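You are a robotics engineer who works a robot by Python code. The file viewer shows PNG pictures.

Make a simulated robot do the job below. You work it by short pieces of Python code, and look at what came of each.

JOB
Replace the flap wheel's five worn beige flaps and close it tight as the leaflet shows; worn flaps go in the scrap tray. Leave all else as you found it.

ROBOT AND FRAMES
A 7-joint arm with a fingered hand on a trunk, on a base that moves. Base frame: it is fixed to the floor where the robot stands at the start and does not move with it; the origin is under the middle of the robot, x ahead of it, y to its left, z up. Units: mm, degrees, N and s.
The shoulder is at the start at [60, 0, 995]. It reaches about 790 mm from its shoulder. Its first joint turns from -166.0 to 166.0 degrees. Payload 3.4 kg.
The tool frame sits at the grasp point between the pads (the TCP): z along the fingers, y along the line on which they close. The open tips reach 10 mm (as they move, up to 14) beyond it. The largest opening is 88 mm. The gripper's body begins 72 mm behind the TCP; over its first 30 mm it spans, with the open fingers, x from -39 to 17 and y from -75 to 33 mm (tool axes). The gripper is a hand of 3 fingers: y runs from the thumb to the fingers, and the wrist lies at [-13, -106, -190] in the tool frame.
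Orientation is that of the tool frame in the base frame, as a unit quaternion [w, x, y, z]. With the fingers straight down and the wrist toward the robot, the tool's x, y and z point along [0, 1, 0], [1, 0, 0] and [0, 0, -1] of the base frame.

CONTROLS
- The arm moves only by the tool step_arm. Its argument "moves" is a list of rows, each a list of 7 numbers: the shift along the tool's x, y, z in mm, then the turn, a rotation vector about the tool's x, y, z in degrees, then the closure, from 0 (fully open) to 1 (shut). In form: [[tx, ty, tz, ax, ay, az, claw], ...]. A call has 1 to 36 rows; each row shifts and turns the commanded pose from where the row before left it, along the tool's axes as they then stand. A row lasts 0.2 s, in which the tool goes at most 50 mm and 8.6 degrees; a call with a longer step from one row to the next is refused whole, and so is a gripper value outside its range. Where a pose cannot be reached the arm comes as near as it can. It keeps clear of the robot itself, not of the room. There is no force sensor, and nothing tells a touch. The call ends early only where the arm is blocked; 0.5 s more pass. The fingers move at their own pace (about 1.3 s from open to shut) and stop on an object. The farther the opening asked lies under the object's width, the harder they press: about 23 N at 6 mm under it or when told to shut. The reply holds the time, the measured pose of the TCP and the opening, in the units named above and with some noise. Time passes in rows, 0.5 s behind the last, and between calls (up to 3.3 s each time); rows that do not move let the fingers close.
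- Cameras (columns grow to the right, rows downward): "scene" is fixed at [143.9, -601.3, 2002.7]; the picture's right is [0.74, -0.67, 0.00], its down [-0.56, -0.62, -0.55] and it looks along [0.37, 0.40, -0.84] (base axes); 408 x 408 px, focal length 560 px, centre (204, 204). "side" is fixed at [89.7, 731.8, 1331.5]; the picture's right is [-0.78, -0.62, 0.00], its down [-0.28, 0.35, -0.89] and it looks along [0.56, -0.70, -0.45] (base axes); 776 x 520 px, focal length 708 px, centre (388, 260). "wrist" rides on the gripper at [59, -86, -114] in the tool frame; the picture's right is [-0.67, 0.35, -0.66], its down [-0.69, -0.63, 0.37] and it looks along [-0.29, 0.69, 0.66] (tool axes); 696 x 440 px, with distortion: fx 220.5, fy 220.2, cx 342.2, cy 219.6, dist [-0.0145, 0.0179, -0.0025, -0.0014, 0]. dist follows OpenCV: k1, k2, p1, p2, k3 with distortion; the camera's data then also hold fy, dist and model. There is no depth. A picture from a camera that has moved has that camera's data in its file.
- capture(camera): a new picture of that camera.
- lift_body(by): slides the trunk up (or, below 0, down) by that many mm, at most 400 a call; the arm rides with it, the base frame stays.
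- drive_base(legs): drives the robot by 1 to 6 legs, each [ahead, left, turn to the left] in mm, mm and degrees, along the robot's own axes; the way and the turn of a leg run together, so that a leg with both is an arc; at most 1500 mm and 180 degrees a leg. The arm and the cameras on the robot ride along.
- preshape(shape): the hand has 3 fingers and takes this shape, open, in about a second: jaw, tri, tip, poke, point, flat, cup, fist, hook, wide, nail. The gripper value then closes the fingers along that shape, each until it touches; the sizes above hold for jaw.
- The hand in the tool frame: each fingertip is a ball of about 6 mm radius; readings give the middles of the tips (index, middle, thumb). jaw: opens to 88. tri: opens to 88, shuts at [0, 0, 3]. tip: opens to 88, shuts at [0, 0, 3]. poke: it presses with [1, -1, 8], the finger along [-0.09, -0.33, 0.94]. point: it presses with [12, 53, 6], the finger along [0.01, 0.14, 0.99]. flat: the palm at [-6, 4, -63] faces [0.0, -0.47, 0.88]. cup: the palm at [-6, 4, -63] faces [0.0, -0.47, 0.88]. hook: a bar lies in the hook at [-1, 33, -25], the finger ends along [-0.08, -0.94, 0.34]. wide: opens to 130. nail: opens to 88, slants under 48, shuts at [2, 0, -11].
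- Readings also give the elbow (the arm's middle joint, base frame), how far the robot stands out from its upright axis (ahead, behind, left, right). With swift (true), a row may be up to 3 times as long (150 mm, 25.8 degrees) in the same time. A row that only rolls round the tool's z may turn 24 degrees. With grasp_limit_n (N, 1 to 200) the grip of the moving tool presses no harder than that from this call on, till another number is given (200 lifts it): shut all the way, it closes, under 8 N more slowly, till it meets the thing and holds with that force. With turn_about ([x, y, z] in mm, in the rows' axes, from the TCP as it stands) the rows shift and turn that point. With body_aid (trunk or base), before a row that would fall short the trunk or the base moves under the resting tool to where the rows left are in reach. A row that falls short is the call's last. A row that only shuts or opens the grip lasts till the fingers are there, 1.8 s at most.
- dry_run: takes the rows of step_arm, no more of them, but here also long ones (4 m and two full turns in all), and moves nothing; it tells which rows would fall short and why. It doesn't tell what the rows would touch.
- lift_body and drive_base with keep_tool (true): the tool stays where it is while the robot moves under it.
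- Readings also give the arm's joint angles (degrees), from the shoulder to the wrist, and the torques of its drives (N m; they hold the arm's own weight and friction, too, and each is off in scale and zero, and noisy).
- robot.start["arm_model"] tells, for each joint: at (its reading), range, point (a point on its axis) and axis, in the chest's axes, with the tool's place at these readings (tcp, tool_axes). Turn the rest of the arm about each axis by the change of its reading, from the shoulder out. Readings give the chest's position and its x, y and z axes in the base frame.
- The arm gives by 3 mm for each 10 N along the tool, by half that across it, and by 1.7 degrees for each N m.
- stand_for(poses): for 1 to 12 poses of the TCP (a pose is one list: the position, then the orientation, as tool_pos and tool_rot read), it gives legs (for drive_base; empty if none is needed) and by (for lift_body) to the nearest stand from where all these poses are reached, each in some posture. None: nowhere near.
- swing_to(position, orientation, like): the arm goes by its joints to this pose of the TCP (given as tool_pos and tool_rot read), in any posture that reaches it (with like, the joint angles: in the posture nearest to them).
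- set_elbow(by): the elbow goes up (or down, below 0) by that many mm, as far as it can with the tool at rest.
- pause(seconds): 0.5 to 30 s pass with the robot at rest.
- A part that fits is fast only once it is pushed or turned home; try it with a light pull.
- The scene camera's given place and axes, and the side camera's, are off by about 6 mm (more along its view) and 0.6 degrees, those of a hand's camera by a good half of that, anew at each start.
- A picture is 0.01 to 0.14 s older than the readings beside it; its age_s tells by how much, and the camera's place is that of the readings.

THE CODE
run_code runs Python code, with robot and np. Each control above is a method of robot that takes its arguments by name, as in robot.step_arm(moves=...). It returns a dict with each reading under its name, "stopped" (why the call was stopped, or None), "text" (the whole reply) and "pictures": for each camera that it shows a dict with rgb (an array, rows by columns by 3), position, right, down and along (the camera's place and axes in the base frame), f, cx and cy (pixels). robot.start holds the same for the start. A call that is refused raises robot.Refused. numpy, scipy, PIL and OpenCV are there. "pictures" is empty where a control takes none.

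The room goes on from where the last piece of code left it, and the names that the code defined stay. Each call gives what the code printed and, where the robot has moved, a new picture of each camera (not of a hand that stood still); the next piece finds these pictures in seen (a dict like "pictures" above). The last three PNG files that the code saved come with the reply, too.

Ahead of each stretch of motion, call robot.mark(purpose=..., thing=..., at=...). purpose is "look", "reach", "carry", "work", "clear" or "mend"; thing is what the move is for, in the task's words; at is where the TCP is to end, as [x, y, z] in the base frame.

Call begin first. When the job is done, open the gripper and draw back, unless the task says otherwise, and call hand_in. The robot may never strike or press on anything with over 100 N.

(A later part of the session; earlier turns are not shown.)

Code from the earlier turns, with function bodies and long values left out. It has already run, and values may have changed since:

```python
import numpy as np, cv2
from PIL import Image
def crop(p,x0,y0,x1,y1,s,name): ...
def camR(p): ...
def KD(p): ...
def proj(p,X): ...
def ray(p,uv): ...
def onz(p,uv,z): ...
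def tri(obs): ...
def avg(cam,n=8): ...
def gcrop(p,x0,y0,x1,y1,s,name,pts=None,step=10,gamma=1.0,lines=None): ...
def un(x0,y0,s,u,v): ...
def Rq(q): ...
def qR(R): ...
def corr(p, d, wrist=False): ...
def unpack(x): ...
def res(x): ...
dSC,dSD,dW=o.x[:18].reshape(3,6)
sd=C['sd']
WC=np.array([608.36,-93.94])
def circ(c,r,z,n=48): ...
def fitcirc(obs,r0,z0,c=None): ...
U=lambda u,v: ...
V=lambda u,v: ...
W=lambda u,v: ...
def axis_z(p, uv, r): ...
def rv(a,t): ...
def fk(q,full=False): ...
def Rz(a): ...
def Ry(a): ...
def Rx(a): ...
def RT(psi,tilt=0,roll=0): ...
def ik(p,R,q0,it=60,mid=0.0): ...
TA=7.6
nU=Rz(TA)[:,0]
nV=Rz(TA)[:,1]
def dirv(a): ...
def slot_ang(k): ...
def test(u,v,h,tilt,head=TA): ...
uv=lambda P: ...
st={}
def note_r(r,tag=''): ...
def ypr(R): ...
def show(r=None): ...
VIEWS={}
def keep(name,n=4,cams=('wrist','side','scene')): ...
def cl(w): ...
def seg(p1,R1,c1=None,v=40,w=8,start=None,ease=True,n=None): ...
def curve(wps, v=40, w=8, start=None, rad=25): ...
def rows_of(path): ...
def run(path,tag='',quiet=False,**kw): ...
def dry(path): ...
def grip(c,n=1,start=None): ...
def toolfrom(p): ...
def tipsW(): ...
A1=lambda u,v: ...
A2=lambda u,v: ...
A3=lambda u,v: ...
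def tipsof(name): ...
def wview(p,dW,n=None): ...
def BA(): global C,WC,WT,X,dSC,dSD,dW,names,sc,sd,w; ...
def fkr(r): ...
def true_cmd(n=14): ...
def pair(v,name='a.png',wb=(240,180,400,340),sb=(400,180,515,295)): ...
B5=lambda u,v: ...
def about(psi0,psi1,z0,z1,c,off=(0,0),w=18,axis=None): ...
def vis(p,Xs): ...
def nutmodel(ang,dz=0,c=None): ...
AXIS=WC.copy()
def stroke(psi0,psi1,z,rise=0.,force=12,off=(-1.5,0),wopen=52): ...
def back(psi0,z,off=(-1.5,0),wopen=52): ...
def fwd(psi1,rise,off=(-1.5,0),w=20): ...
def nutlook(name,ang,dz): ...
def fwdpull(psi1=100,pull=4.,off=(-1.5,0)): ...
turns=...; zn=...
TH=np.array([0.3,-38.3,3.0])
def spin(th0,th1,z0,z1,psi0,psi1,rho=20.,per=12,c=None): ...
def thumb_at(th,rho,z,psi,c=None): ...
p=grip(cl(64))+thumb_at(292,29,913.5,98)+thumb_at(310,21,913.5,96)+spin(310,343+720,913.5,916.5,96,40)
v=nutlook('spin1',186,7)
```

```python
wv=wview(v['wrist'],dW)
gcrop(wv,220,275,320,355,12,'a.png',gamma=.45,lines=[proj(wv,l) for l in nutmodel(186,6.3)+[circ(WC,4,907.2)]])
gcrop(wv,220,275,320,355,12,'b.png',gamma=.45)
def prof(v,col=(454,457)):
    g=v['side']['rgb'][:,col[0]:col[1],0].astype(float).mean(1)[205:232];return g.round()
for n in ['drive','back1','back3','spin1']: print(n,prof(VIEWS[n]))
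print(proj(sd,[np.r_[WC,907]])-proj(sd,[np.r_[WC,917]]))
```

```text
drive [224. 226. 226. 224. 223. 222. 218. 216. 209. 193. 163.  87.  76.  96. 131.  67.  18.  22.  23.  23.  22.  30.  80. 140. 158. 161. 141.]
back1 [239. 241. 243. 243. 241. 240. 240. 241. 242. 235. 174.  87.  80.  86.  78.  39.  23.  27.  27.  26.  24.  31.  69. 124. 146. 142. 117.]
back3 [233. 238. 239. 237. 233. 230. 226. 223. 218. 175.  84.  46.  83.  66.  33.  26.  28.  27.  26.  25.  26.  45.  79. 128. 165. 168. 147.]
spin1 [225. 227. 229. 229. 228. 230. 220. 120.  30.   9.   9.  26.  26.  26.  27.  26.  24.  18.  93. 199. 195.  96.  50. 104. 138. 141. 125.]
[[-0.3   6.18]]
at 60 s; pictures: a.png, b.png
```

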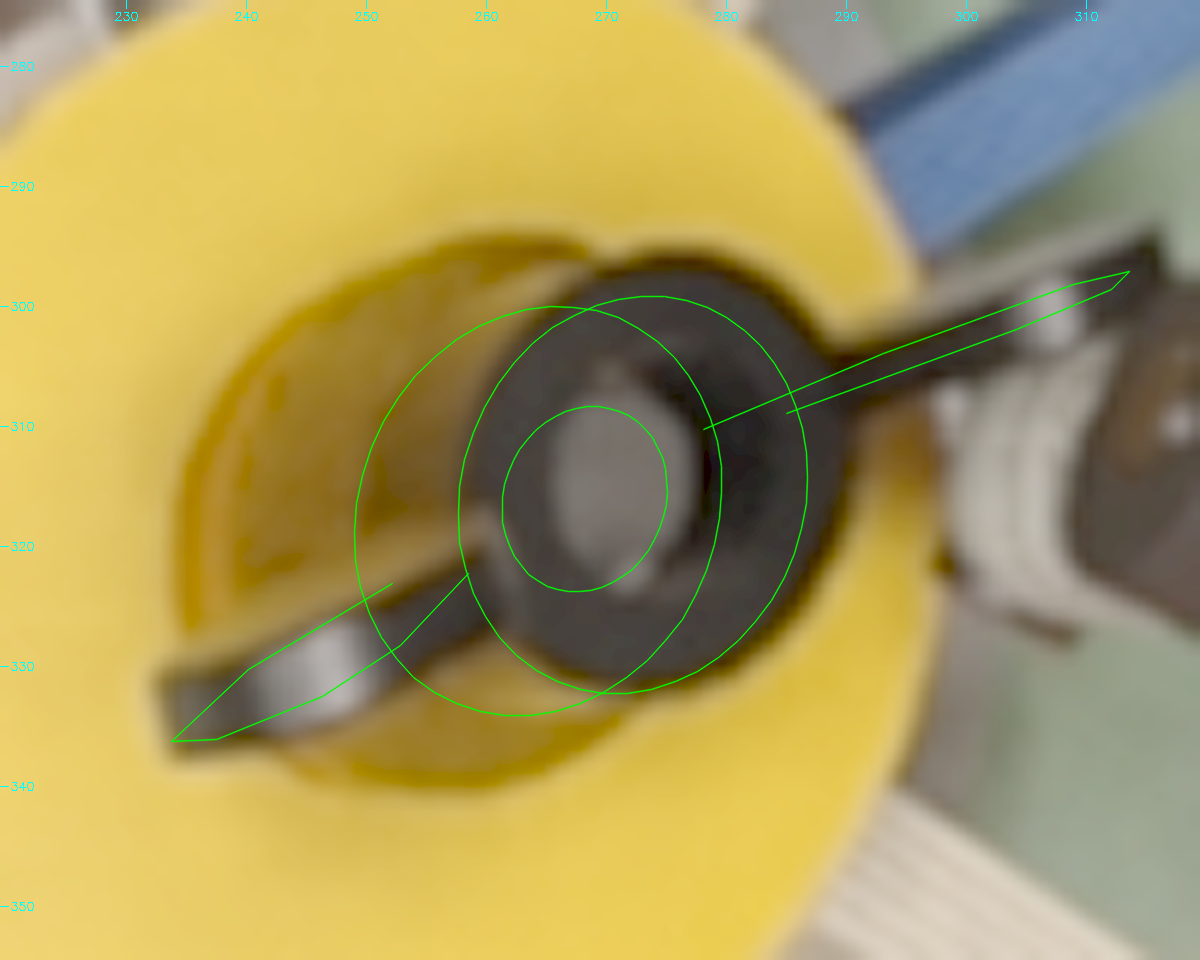

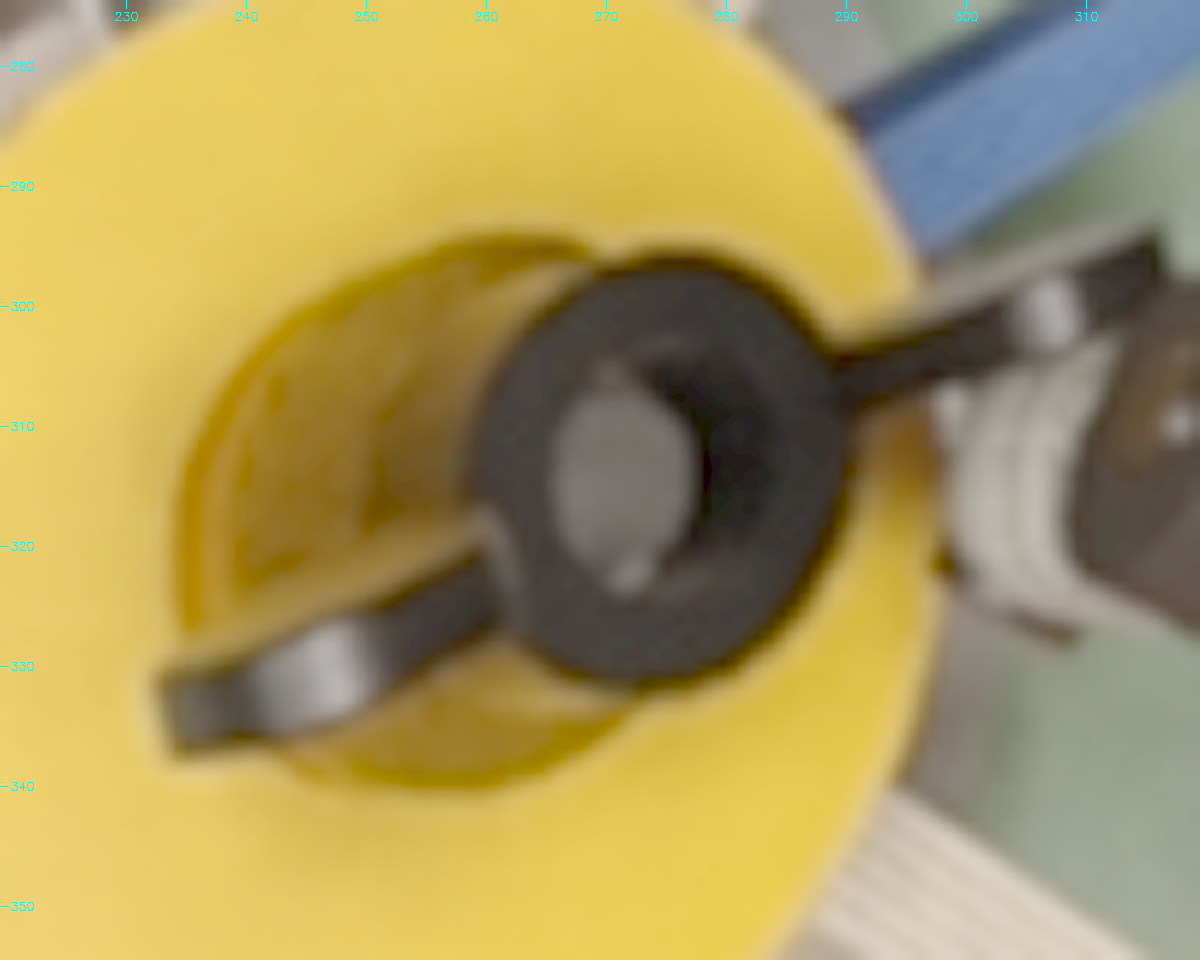

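```python
p=spin(343,343+320,916,917,40,20)
R=RT(10);p+=seg(np.r_[AXIS,914]-R@np.array([-1.5,0,0]),R,start=p[-1],v=18)
p+=about(10,-122,914,913.3,cl(56),off=(-1.5,0),w=22);p[-1]=(p[-1][0],p[-1][1],cl(42))
robot.mark(purpose='work',thing='wing nut (unscrew)',at=p[-1][0].tolist())
run(p,'spin2');v=nutlook('spin2',146,7);print(prof(v))
```

```text
t 65.5 pos [610.2 -94.3 913.7] ypr [-121.94   -0.03   -0.11] w 44.4 | dev [ 1.15 -0.74  0.4 ] rot [-0.11  0.03  0.06] | stopped: None
   q [-28.6, 48.8, -66.2, 84.6, 7.2, 78.0, 97.1] tq [0.08, -9.16, -4.94, -3.78, -0.36, -0.02, 0.13] tips [[4.2, 26.8, 3.5], [-8.8, 27.6, 3.4], [0.3, -28.1, 2.4]]
[608.6  -94.63 914.71] [609.86 -93.61 913.78] cmd [609.05 -93.56 913.3 ]
[238. 236. 237. 237. 230. 226. 201. 103.  29.  23.  25.  31.  26.  25.  26.  26.  23.  22. 100. 207. 210. 139.  80. 125. 171. 174. 154.]
at 66 s; pictures: scene, wrist, side, a.png
```

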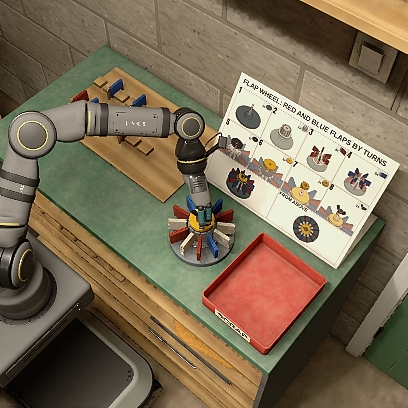

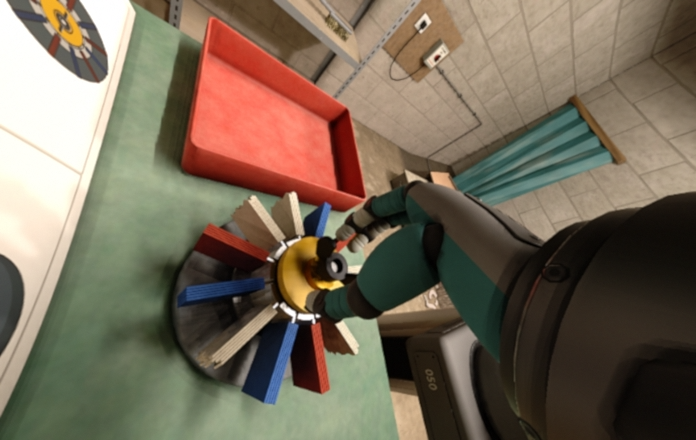

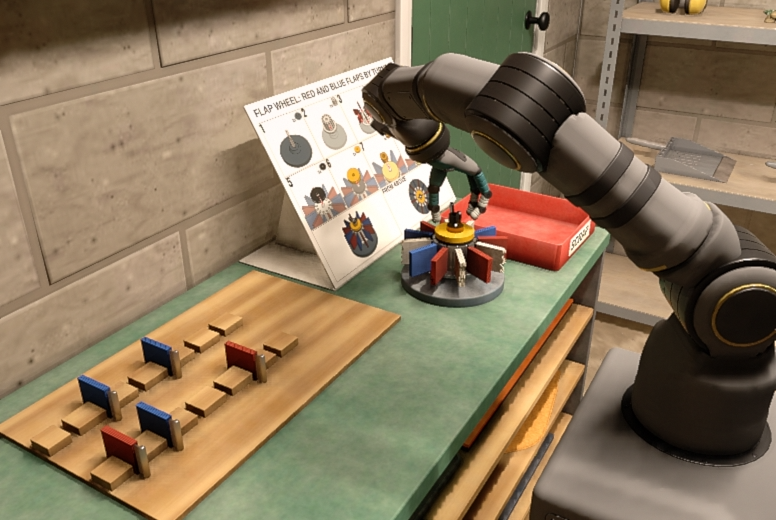

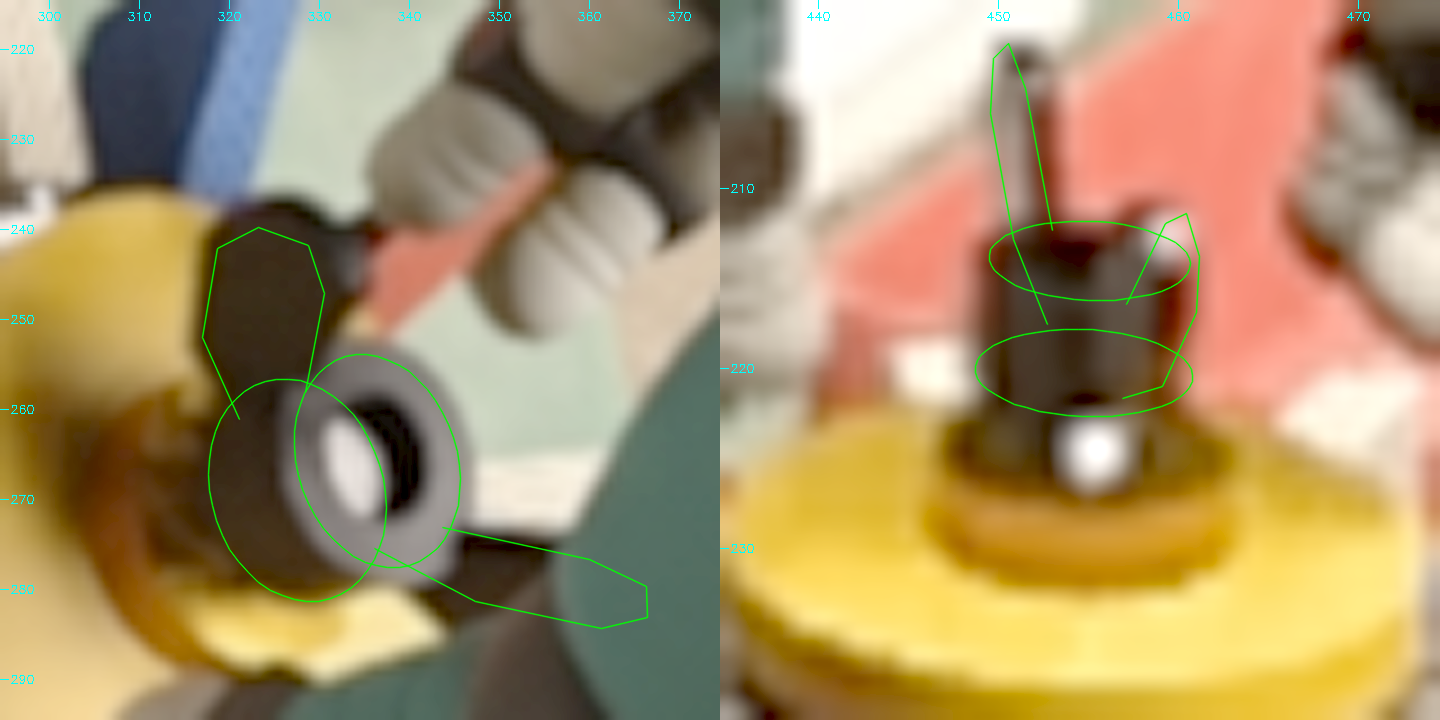

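```python
R=RT(-125);P_=np.r_[AXIS,912.3]-R@np.array([-1.5,0,0])
robot.mark(purpose='reach',thing='wing nut',at=P_.tolist())
p=seg(P_,R,cl(34),n=1);p+=grip(1.,1,p[-1]);run(p,'grip nut',grasp_limit_n=12)
keep('nut_gripped')
robot.mark(purpose='carry',thing='wing nut',at=(P_+[0,0,8]).tolist())
run(seg(P_+[0,0,8],R,n=3),'nut up');v=nutlook('nut_up',143,13);print(prof(v))
```

```text
t 67.5 pos [610.4 -93.5 913.3] ypr [-124.8    -0.11    0.03] w 11.5 | dev [1.39 0.12 1.  ] rot [-0.03 -0.11  0.2 ] | stopped: None
   q [-27.4, 49.8, -66.0, 83.0, 8.2, 80.1, 98.9] tq [-0.1, -9.76, -5.16, -3.48, -0.44, 0.06, 0.06] tips [[4.8, 11.6, 2.8], [-9.1, 10.9, 4.0], [1.4, -13.3, 2.8]]
t 68.7 pos [610.  -94.5 922.3] ypr [-124.8    -0.11    0.03] w 10.7 | dev [ 0.99 -0.88  2.  ] rot [-0.03 -0.11  0.2 ] | stopped: None
   q [-27.4, 49.2, -66.4, 82.4, 7.7, 81.0, 98.5] tq [0.23, -9.33, -4.86, -3.71, -0.39, 0.0, 0.05] tips [[4.8, 11.6, 2.8], [-8.2, 11.8, 2.3], [1.4, -13.3, 2.8]]
[607.84 -94.87 922.08] [609.55 -94.6  920.73] cmd [609.01 -93.62 920.3 ]
[189. 177. 101.  33.  13.  11.  18.  17.  17.  17.  18.  20.  19.  35.  64. 111. 206. 206. 153. 205. 212. 159.  97. 128. 171. 175. 156.]
at 69 s; pictures: scene, wrist, side, a.png
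```

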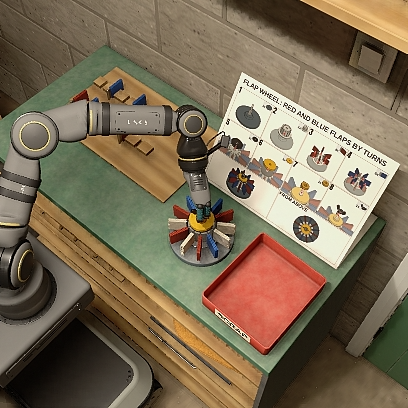

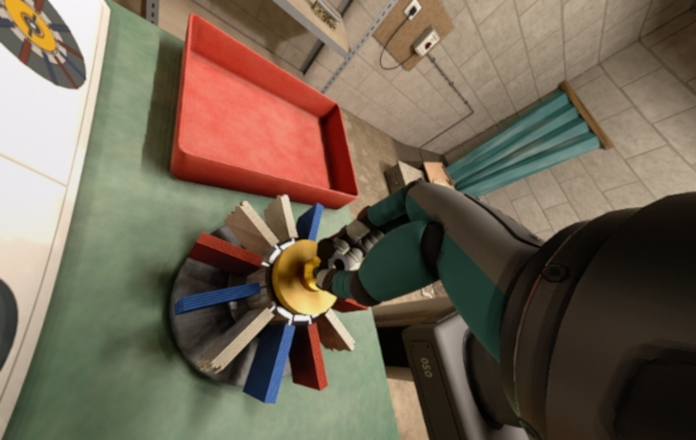

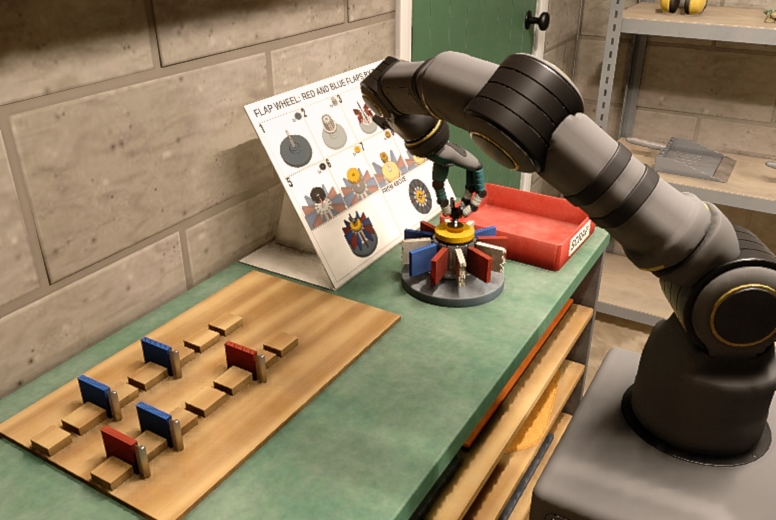

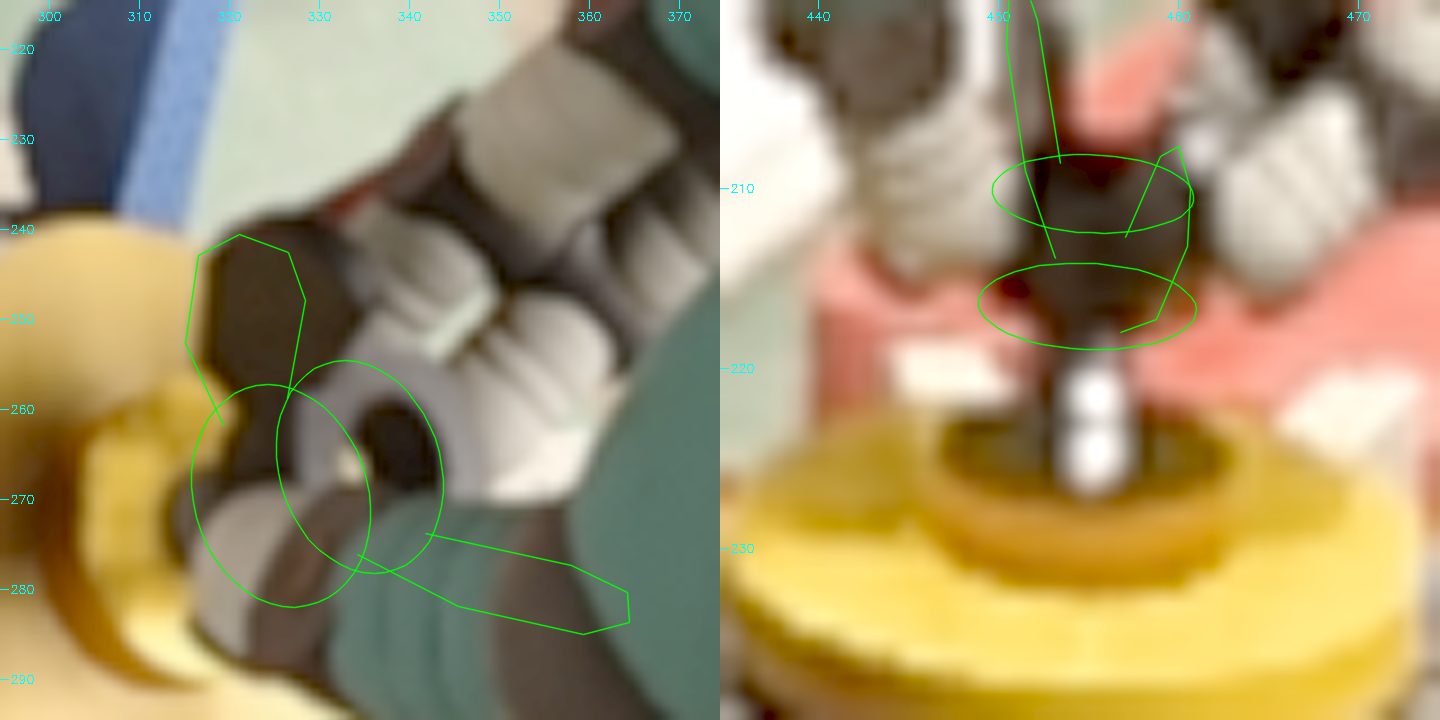

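```python
def UV(u,v,z): return u*nU+v*nV+np.array([0,0,z])
PS=TA-90
NUTP=UV(560,10,811.3)
p=curve([(st['cp']+[0,0,24],(-120,0),1.),(UV(560,-10,935),(PS,0),1.),(NUTP+[0,0,22],(PS,0),1.)],v=42,rad=35)
p+=seg(NUTP,RT(PS),start=p[-1],v=10);dry(p)
robot.mark(purpose='carry',thing='wing nut',at=NUTP.tolist())
run(p,'nut down');v=keep('nut_down');print(toolfrom(v['wrist'])[0],fkr(st['r'])[0],st['cp'])
def look(v,P_,name='a.png',rw=50,rs=28,lines=(),gamma=.6,sw=7):
    wv=wview(v['wrist'],dW);q=corr(v['side'],dSD);out=[]
    for c,r_ in ((wv,rw),(q,rs)):
        s=int(round(100*sw/(2*r_)));u_,v_=proj(c,P_)[0];out.append(gcrop(c,u_-r_,v_-r_,u_+r_,v_+r_,s,None,gamma=gamma,lines=[proj(c,l) for l in lines]))
    h=max(o.shape[0] for o in out);Image.fromarray(np.hstack([np.pad(o,((0,h-o.shape[0]),(0,0),(0,0))) for o in out])).save(name)
look(v,st['cp']-[0,0,5])
```

```text
every row is in reach
fingertips at the last pose, as now bent (base frame): [[560.0, 73.0, 809.0], [546.0, 71.0, 809.0], [552.0, 97.0, 809.0]]
t 71.8 pos [551.6  82.4 812.6] ypr [-82.2    0.13  -0.22] w 10.8 | dev [-2.16 -1.58  1.3 ] rot [-0.24  0.1   0.2 ] | stopped: None
   q [-68.9, 40.7, -62.7, 119.3, -1.3, 47.0, 101.3] tq [-0.66, -7.7, -4.51, -2.85, -0.36, -0.09, 0.12] tips [[4.2, 10.3, 2.1], [-8.2, 11.8, 2.3], [0.3, -13.6, 2.4]]
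[553.47  82.39 812.95] [553.58  83.13 812.61] [553.76  83.98 811.3 ]
at 72 s; pictures: scene, wrist, side, a.png
```

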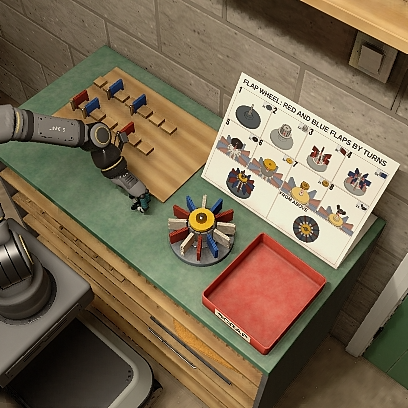

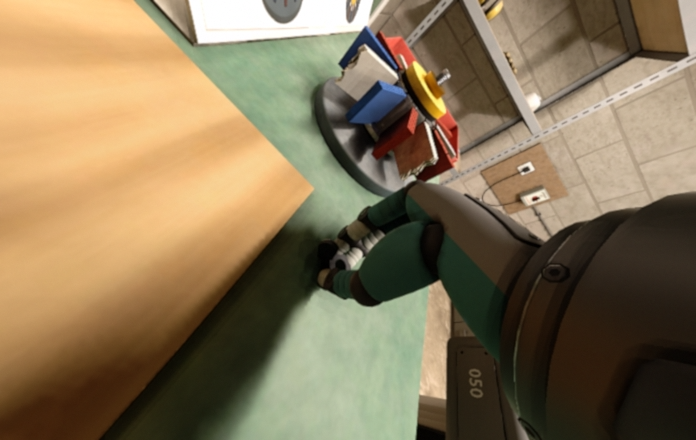

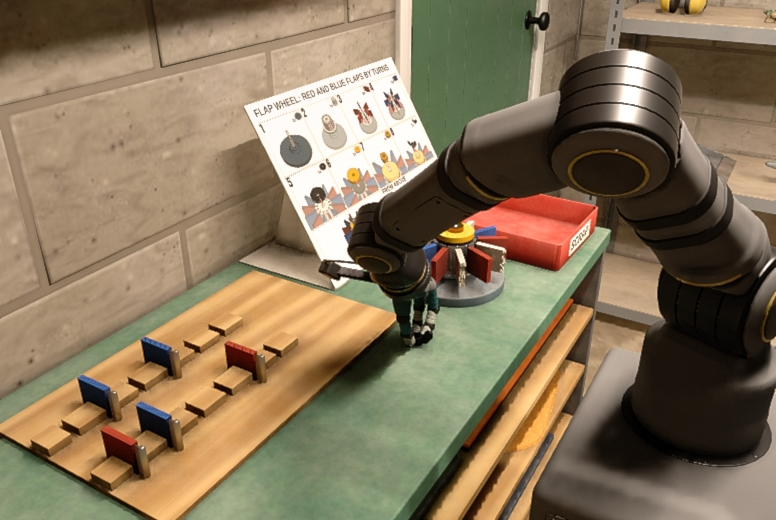

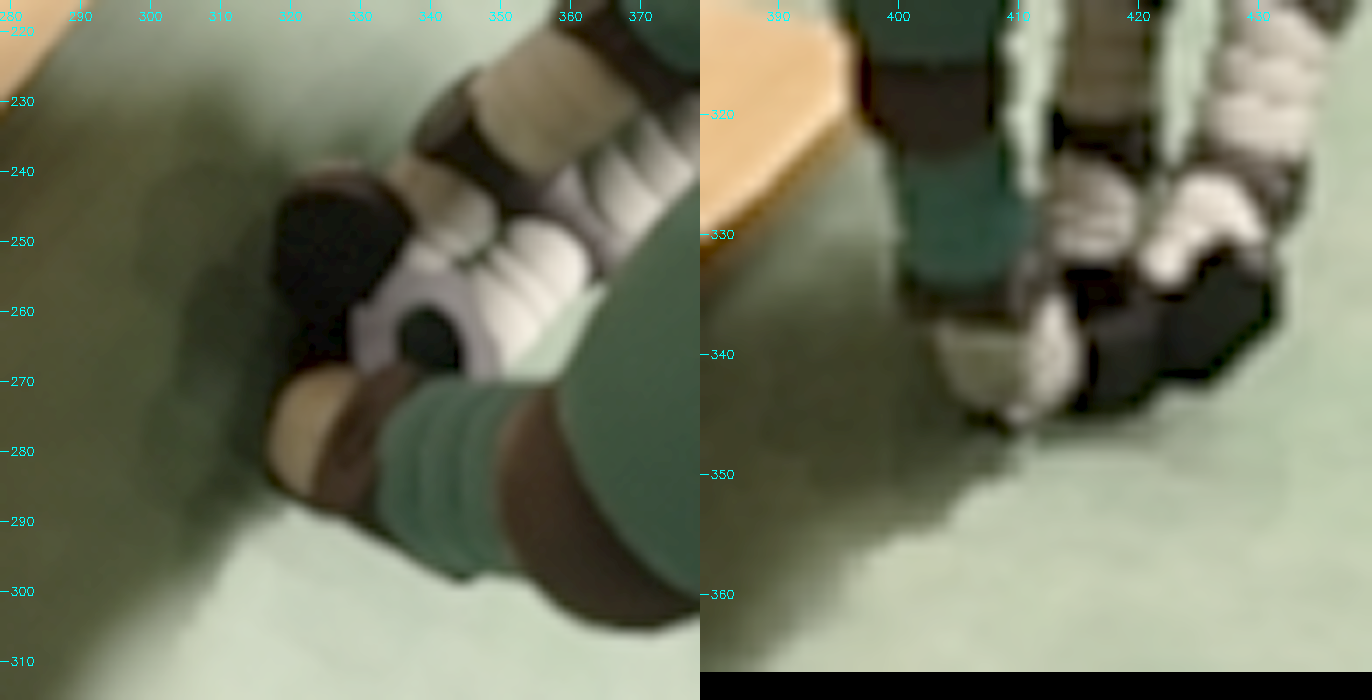

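```python
p=seg(st['cp']-[0,0,2],st['cR'],n=1);p+=grip(1.,1,p[-1]);run(p,'nut set',quiet=True);NUTREL=fkr(st['r'])[0];show()
robot.mark(purpose='clear',thing='wing nut',at=(st['cp']+[0,0,40]).tolist())
run(grip(cl(36)),'nut open',quiet=True)
def centred(c,z,psi,off=(-2,0)): R=RT(psi);return np.r_[c[:2],z]-R@np.r_[off,0]
G=centred(AXIS,915,PS)
robot.mark(purpose='reach',thing='brass spacer',at=centred(AXIS,897.5,PS).tolist())
p=curve([(st['cp']+[0,0,125],(PS,0),cl(40)),(G+[0,0,25],(PS,0),cl(42)),(G,(PS,0),cl(42))],v=42,rad=45)
run(p,'over spacer');v=keep('over_spacer');print(toolfrom(v['wrist'])[0],fkr(st['r'])[0],st['cp'])
look(v,np.r_[WC,897],lines=[circ(WC,12,896.8),circ(WC,12,888.6),circ(WC,4,907.2),circ(WC,30,888.6)])
look(v,NUTREL,'b.png')
```

```text
t 72.3 pos [551.7  82.6 810.8] ypr [-82.2    0.13  -0.22] w 10.8 | dev [-2.06 -1.38  1.5 ] rot [-0.24  0.1   0.2 ] | stopped: None
   q [-68.5, 41.0, -62.3, 119.3, -1.1, 46.7, 101.3] tq [0.01, -6.62, -4.09, -3.18, -0.28, -0.08, 0.08] tips [[4.2, 10.3, 2.1], [-8.2, 11.8, 2.3], [0.3, -13.6, 2.4]]
t 76.4 pos [608.3 -94.5 915.2] ypr [-82.2    0.12  -0.11] w 40.3 | dev [-1.46 -2.    0.2 ] rot [-0.12  0.11  0.2 ] | stopped: None
   q [-40.8, 30.8, -67.7, 106.1, -8.5, 47.5, 74.6] tq [0.14, -6.38, -3.58, -4.09, -0.23, -0.23, 0.06] tips [[4.8, 26.5, 3.2], [-10.3, 25.7, 4.4], [-0.3, -28.5, 2.6]]
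[607.61 -94.79 916.41] [608.87 -94.3  915.45] [609.76 -92.5  915.  ]
Traceback (most recent call last):
  File "code37", line 11, in <module>
    look(v,NUTREL,'b.png')
    ~~~~^^^^^^^^^^^^^^^^^^
  File "code36", line 12, in look
    s=int(round(100*sw/(2*r_)));u_,v_=proj(c,P_)[0];out.append(gcrop(c,u_-r_,v_-r_,u_+r_,v_+r_,s,None,gamma=gamma,lines=[proj(c,l) for l in lines]))
                                                               ~~~~~^^^^^^^^^^^^^^^^^^^^^^^^^^^^^^^^^^^^^^^^^^^^^^^^^^^^^^^^^^^^^^^^^^^^^^^^^^^^^^^
  File "code3", line 36, in gcrop
    c=cv2.resize(im[y0:y1,x0:x1],None,fx=s,fy=s,interpolation=cv2.INTER_CUBIC)
cv2.error: OpenCV(4.12.0) /io/opencv/modules/imgproc/src/resize.cpp:4208: error: (-215:Assertion failed) !ssize.empty() in function 'resize'
at 76 s; pictures: scene, wrist, side, a.png
```

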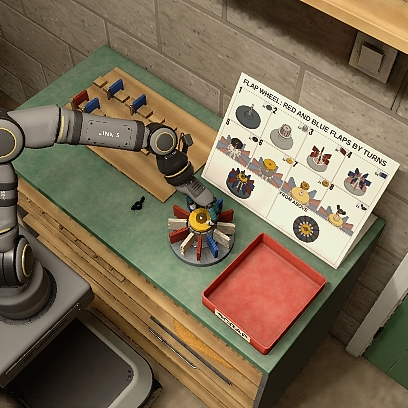

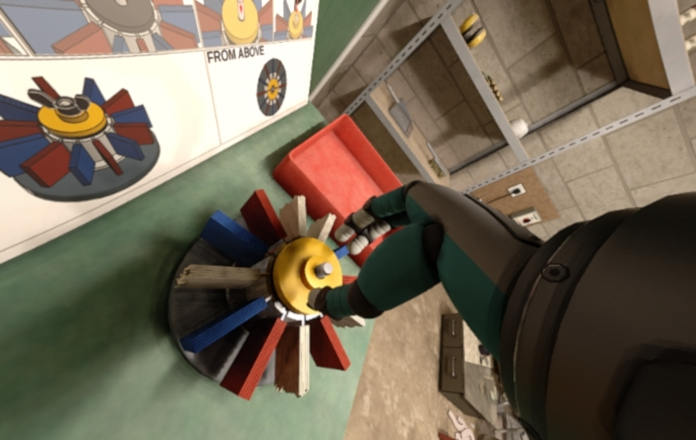

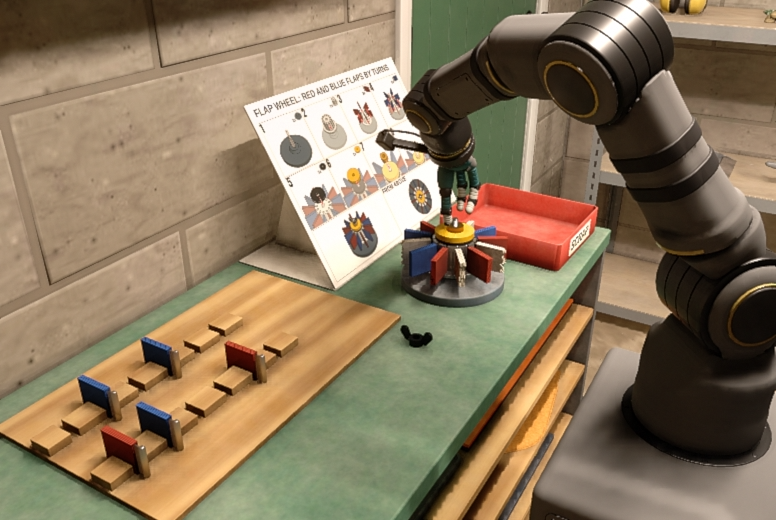

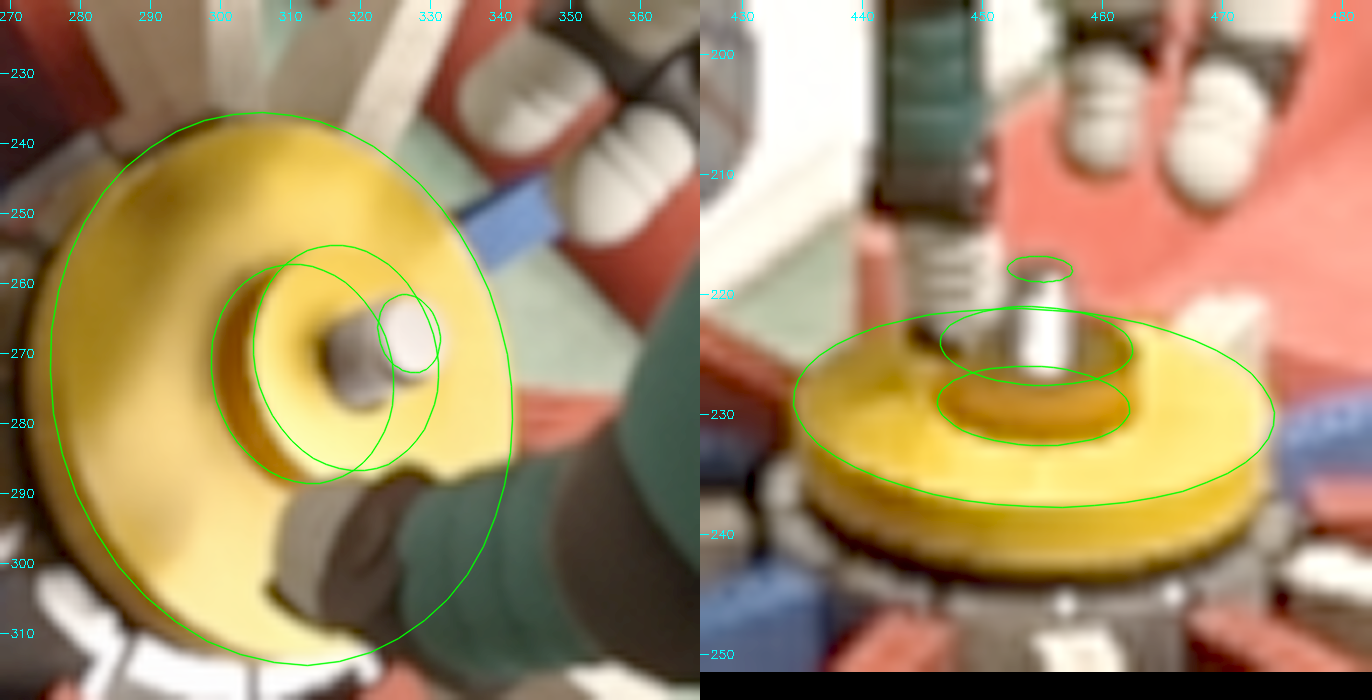

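```python
def meas(v=None):
    # best estimate of the TCP from the three readings
    r=st['r'];L=[np.array(r['tool_pos']),fkr(r)[0]-np.array([.7,.3,.3])]
    if v is not None: L.append(toolfrom(v['wrist'])[0]-np.array([-.4,0,.8]))
    return np.mean(L,0)
e=true_cmd(10);print('cmd err',e);st['cp']=st['cp']+e
print('dev',meas(v)-st['cp'])
G=centred(AXIS,897.3,PS)+[.5,.7,0]
p=seg(G,RT(PS),cl(38),v=9);p+=grip(1.,1,p[-1]);run(p,'grip spacer',grasp_limit_n=10)
v=keep('spacer_gripped');print(meas(v),st['cp'])
look(v,np.r_[WC,897],lines=[circ(WC,12,896.8),circ(WC,4,907.2)])
```

```text
cmd err [ 0.05 -0.98  1.47]
dev [-1.65 -1.15 -1.15]
t 78.4 pos [610.9 -93.1 899.3] ypr [-82.2    0.01  -0.11] w 17.9 | dev [ 0.64 -1.3   2.  ] rot [-0.11 -0.01  0.2 ] | stopped: None
   q [-39.2, 32.9, -65.7, 106.8, -7.2, 45.1, 75.3] tq [-0.29, -6.27, -2.41, -2.76, -0.02, 0.13, -0.03] tips [[4.8, 15.1, 3.6], [-9.0, 14.5, 4.3], [-0.3, -18.9, 3.2]]
[611.28 -93.69 898.83] [610.26 -91.8  897.3 ]
at 78 s; pictures: scene, wrist, side, a.png
```

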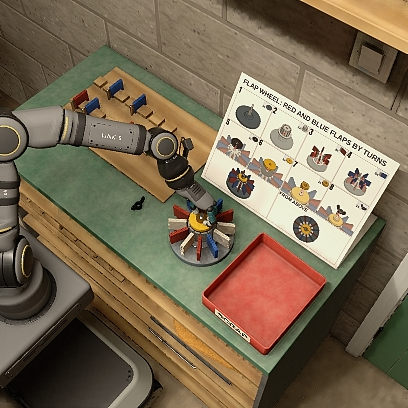

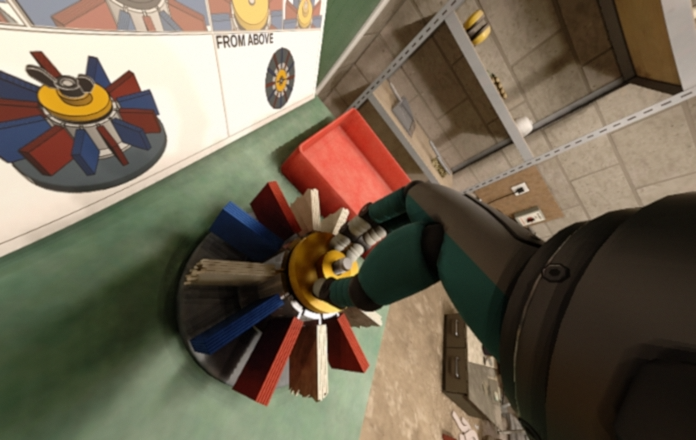

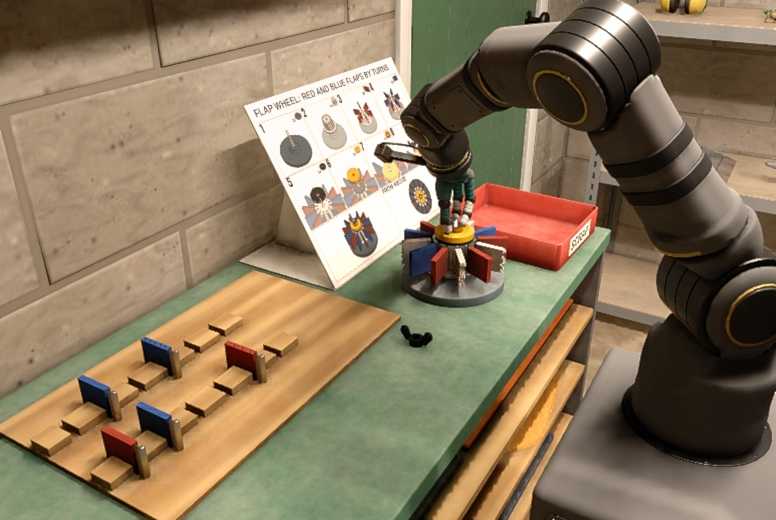

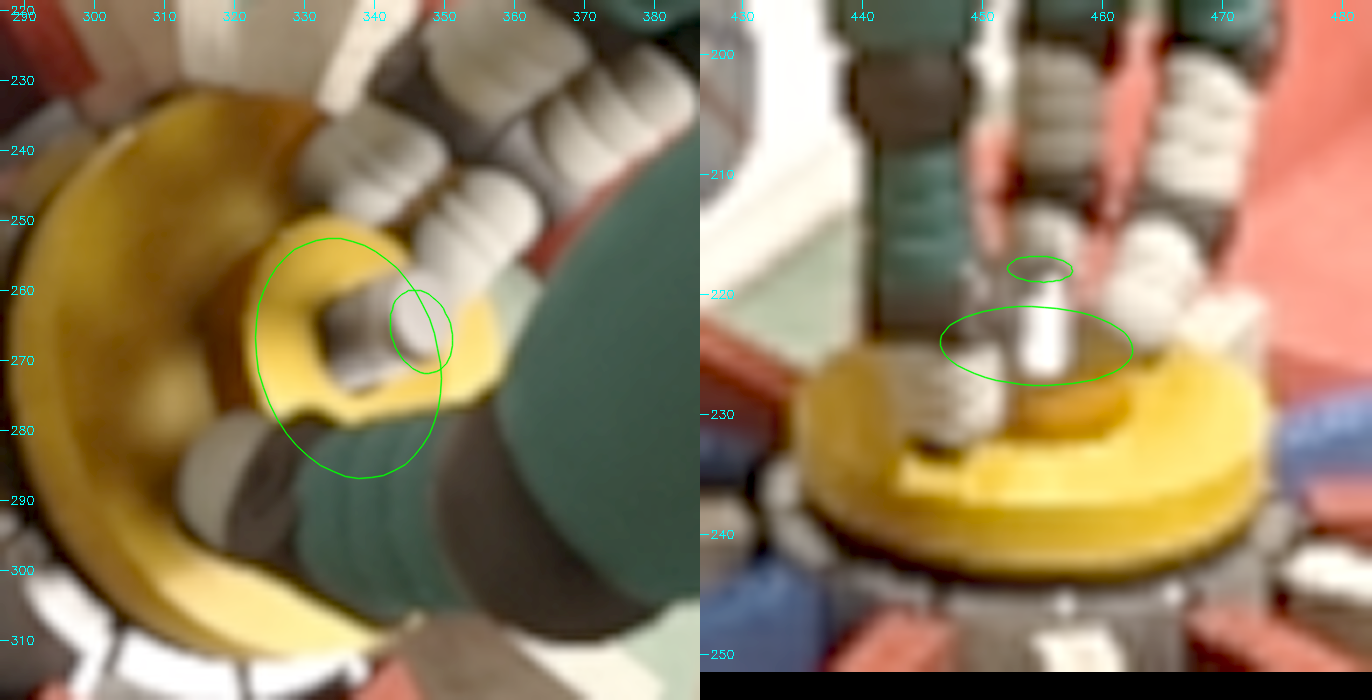

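```python
SPP=centred(UV(725,20,0),816.2,PS)
robot.mark(purpose='carry',thing='brass spacer',at=SPP.tolist())
p=seg(st['cp']+[0,-.5,24],RT(PS),v=8)
run(p,'spacer up');v=keep('spacer_up');print(meas(v),st['cp']);look(v,np.r_[WC,912],'b.png',lines=[circ(WC,4,907.2)])
if st['r']['grip_width']>12:
    p=curve([(st['cp']+[0,0,14],(PS,0),1.),(SPP*[1,1,0]+[0,0,925],(PS,0),1.),(SPP+[0,0,20],(PS,0),1.)],v=42,rad=40)
    p+=seg(SPP,RT(PS),start=p[-1],v=9)
    run(p,'spacer down');v=keep('spacer_down');print(meas(v),st['cp']);look(v,st['cp']-[0,0,5])
```

```text
t 79.9 pos [610.  -93.2 921.3] ypr [-82.2    0.13  -0.22] w 14.1 | dev [-0.26 -0.9   0.  ] rot [-0.24  0.1   0.2 ] | stopped: None
   q [-41.1, 30.4, -68.0, 105.5, -8.8, 48.3, 74.6] tq [-0.25, -7.12, -3.74, -4.31, -0.27, -0.16, 0.06] tips [[4.4, 9.5, 3.3], [-9.6, 12.8, 3.1], [0.7, -11.5, 2.2]]
[610.13 -93.73 920.69] [610.26 -92.3  921.3 ]
t 83.0 pos [716.  116.3 822.3] ypr [-82.21  -0.32  -0.37] w 13.8 | dev [-1.97  0.33  6.1 ] rot [-0.32 -0.37  0.2 ] | stopped: None
   q [-37.5, 62.4, -49.2, 66.4, 5.5, 67.6, 94.8] tq [-0.65, -7.33, -0.49, -1.06, 0.59, 0.3, -0.04] tips [[5.1, 7.2, 2.1], [-10.1, 11.8, 2.2], [1.7, -12.9, 1.6]]
[717.63 115.77 821.62] [717.97 115.97 816.2 ]
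at 83 s; pictures: scene, wrist, side, b.png, a.png
```

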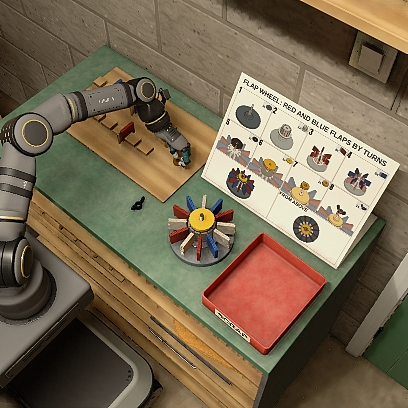

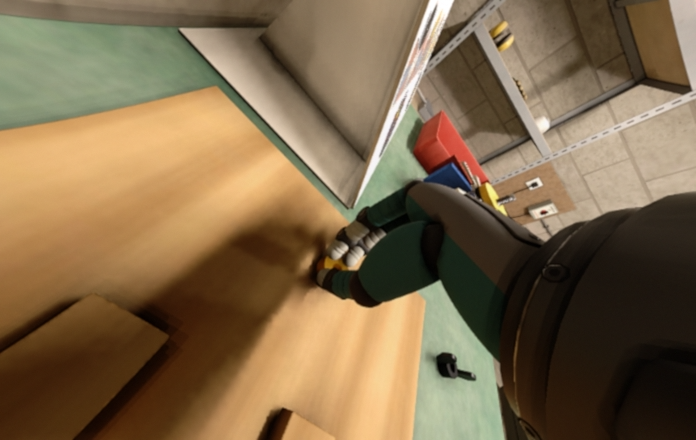

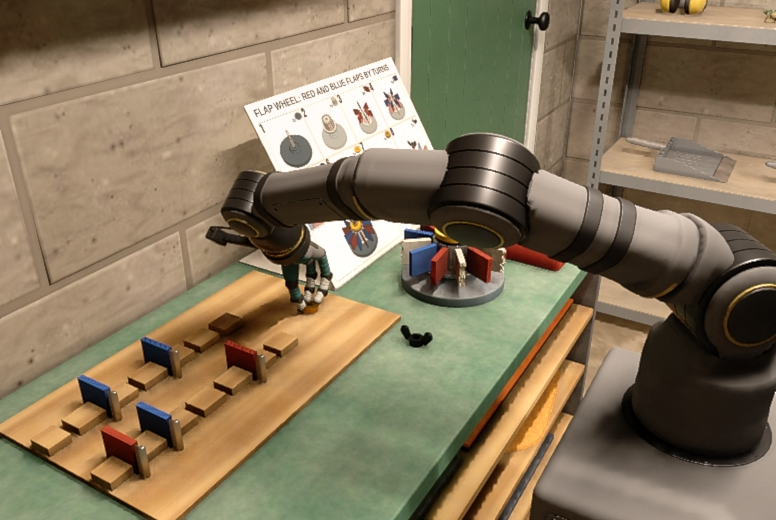

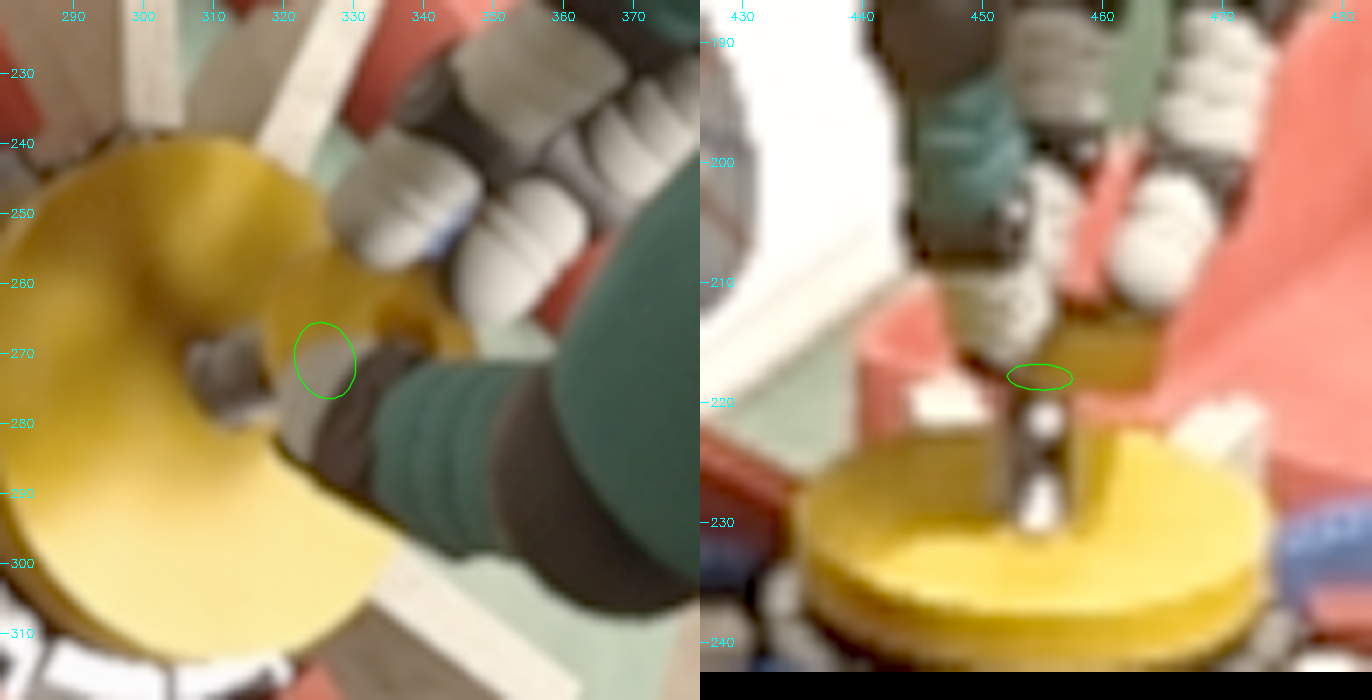

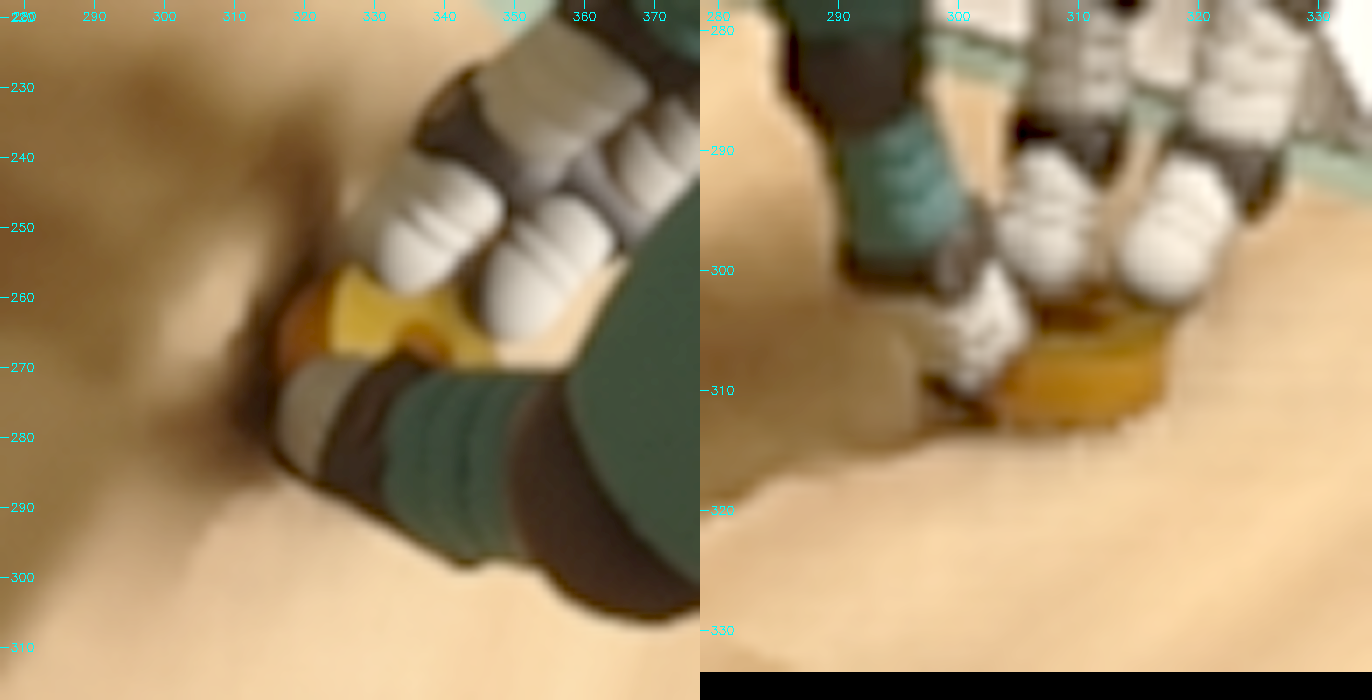

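```python
robot.mark(purpose='clear',thing='brass spacer',at=(st['cp']+[0,0,40]).tolist())
p=seg(st['cp']+[0,0,4.8],RT(PS),n=1);p+=grip(1.,1,p[-1]);p+=grip(cl(36),1,p[-1]);run(p,'spacer open');v=keep('spacer_rel');look(v,st['cp']-[0,0,8],'b.png')
G=centred(AXIS,910,PS)
robot.mark(purpose='reach',thing='yellow cap',at=centred(AXIS,886,PS).tolist())
p=curve([(st['cp']+[0,0,110],(PS,0),cl(55)),(G+[0,0,25],(PS,0),cl(76)),(G,(PS,0),cl(76))],v=42,rad=45)
run(p,'over cap');v=keep('over_cap');print(meas(v),st['cp'])
look(v,np.r_[WC,888],lines=[circ(WC,4,907.2),circ(WC,30,888.6),circ(WC,30,880.2),circ(WC,34,876.8)],rw=70,rs=35)
```

```text
t 84.8 pos [716.5 117.7 820.8] ypr [-82.32  -0.11  -0.12] w 36.5 | dev [-1.47  1.73 -0.2 ] rot [-0.11 -0.12  0.08] | stopped: None
   q [-37.6, 62.1, -49.1, 66.7, 5.7, 67.7, 94.7] tq [-0.4, -12.45, -4.67, -3.27, -0.37, -0.04, 0.08] tips [[5.1, 23.0, 2.7], [-10.5, 24.0, 3.0], [0.2, -24.8, 2.1]]
t 87.4 pos [611.7 -90.6 911.5] ypr [-82.2   -0.11  -0.01] w 74.4 | dev [1.94 1.9  1.5 ] rot [ 0.01 -0.11  0.2 ] | stopped: None
   q [-40.2, 31.0, -66.5, 106.1, -8.6, 46.9, 75.6] tq [0.29, -6.22, -3.48, -4.04, -0.26, -0.28, 0.09] tips [[5.2, 43.3, 3.5], [-8.8, 44.3, 3.2], [-0.2, -43.8, 2.0]]
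[611.72 -91.59 911.65] [609.76 -92.5  910.  ]
at 87 s; pictures: scene, wrist, side, b.png, a.png
```

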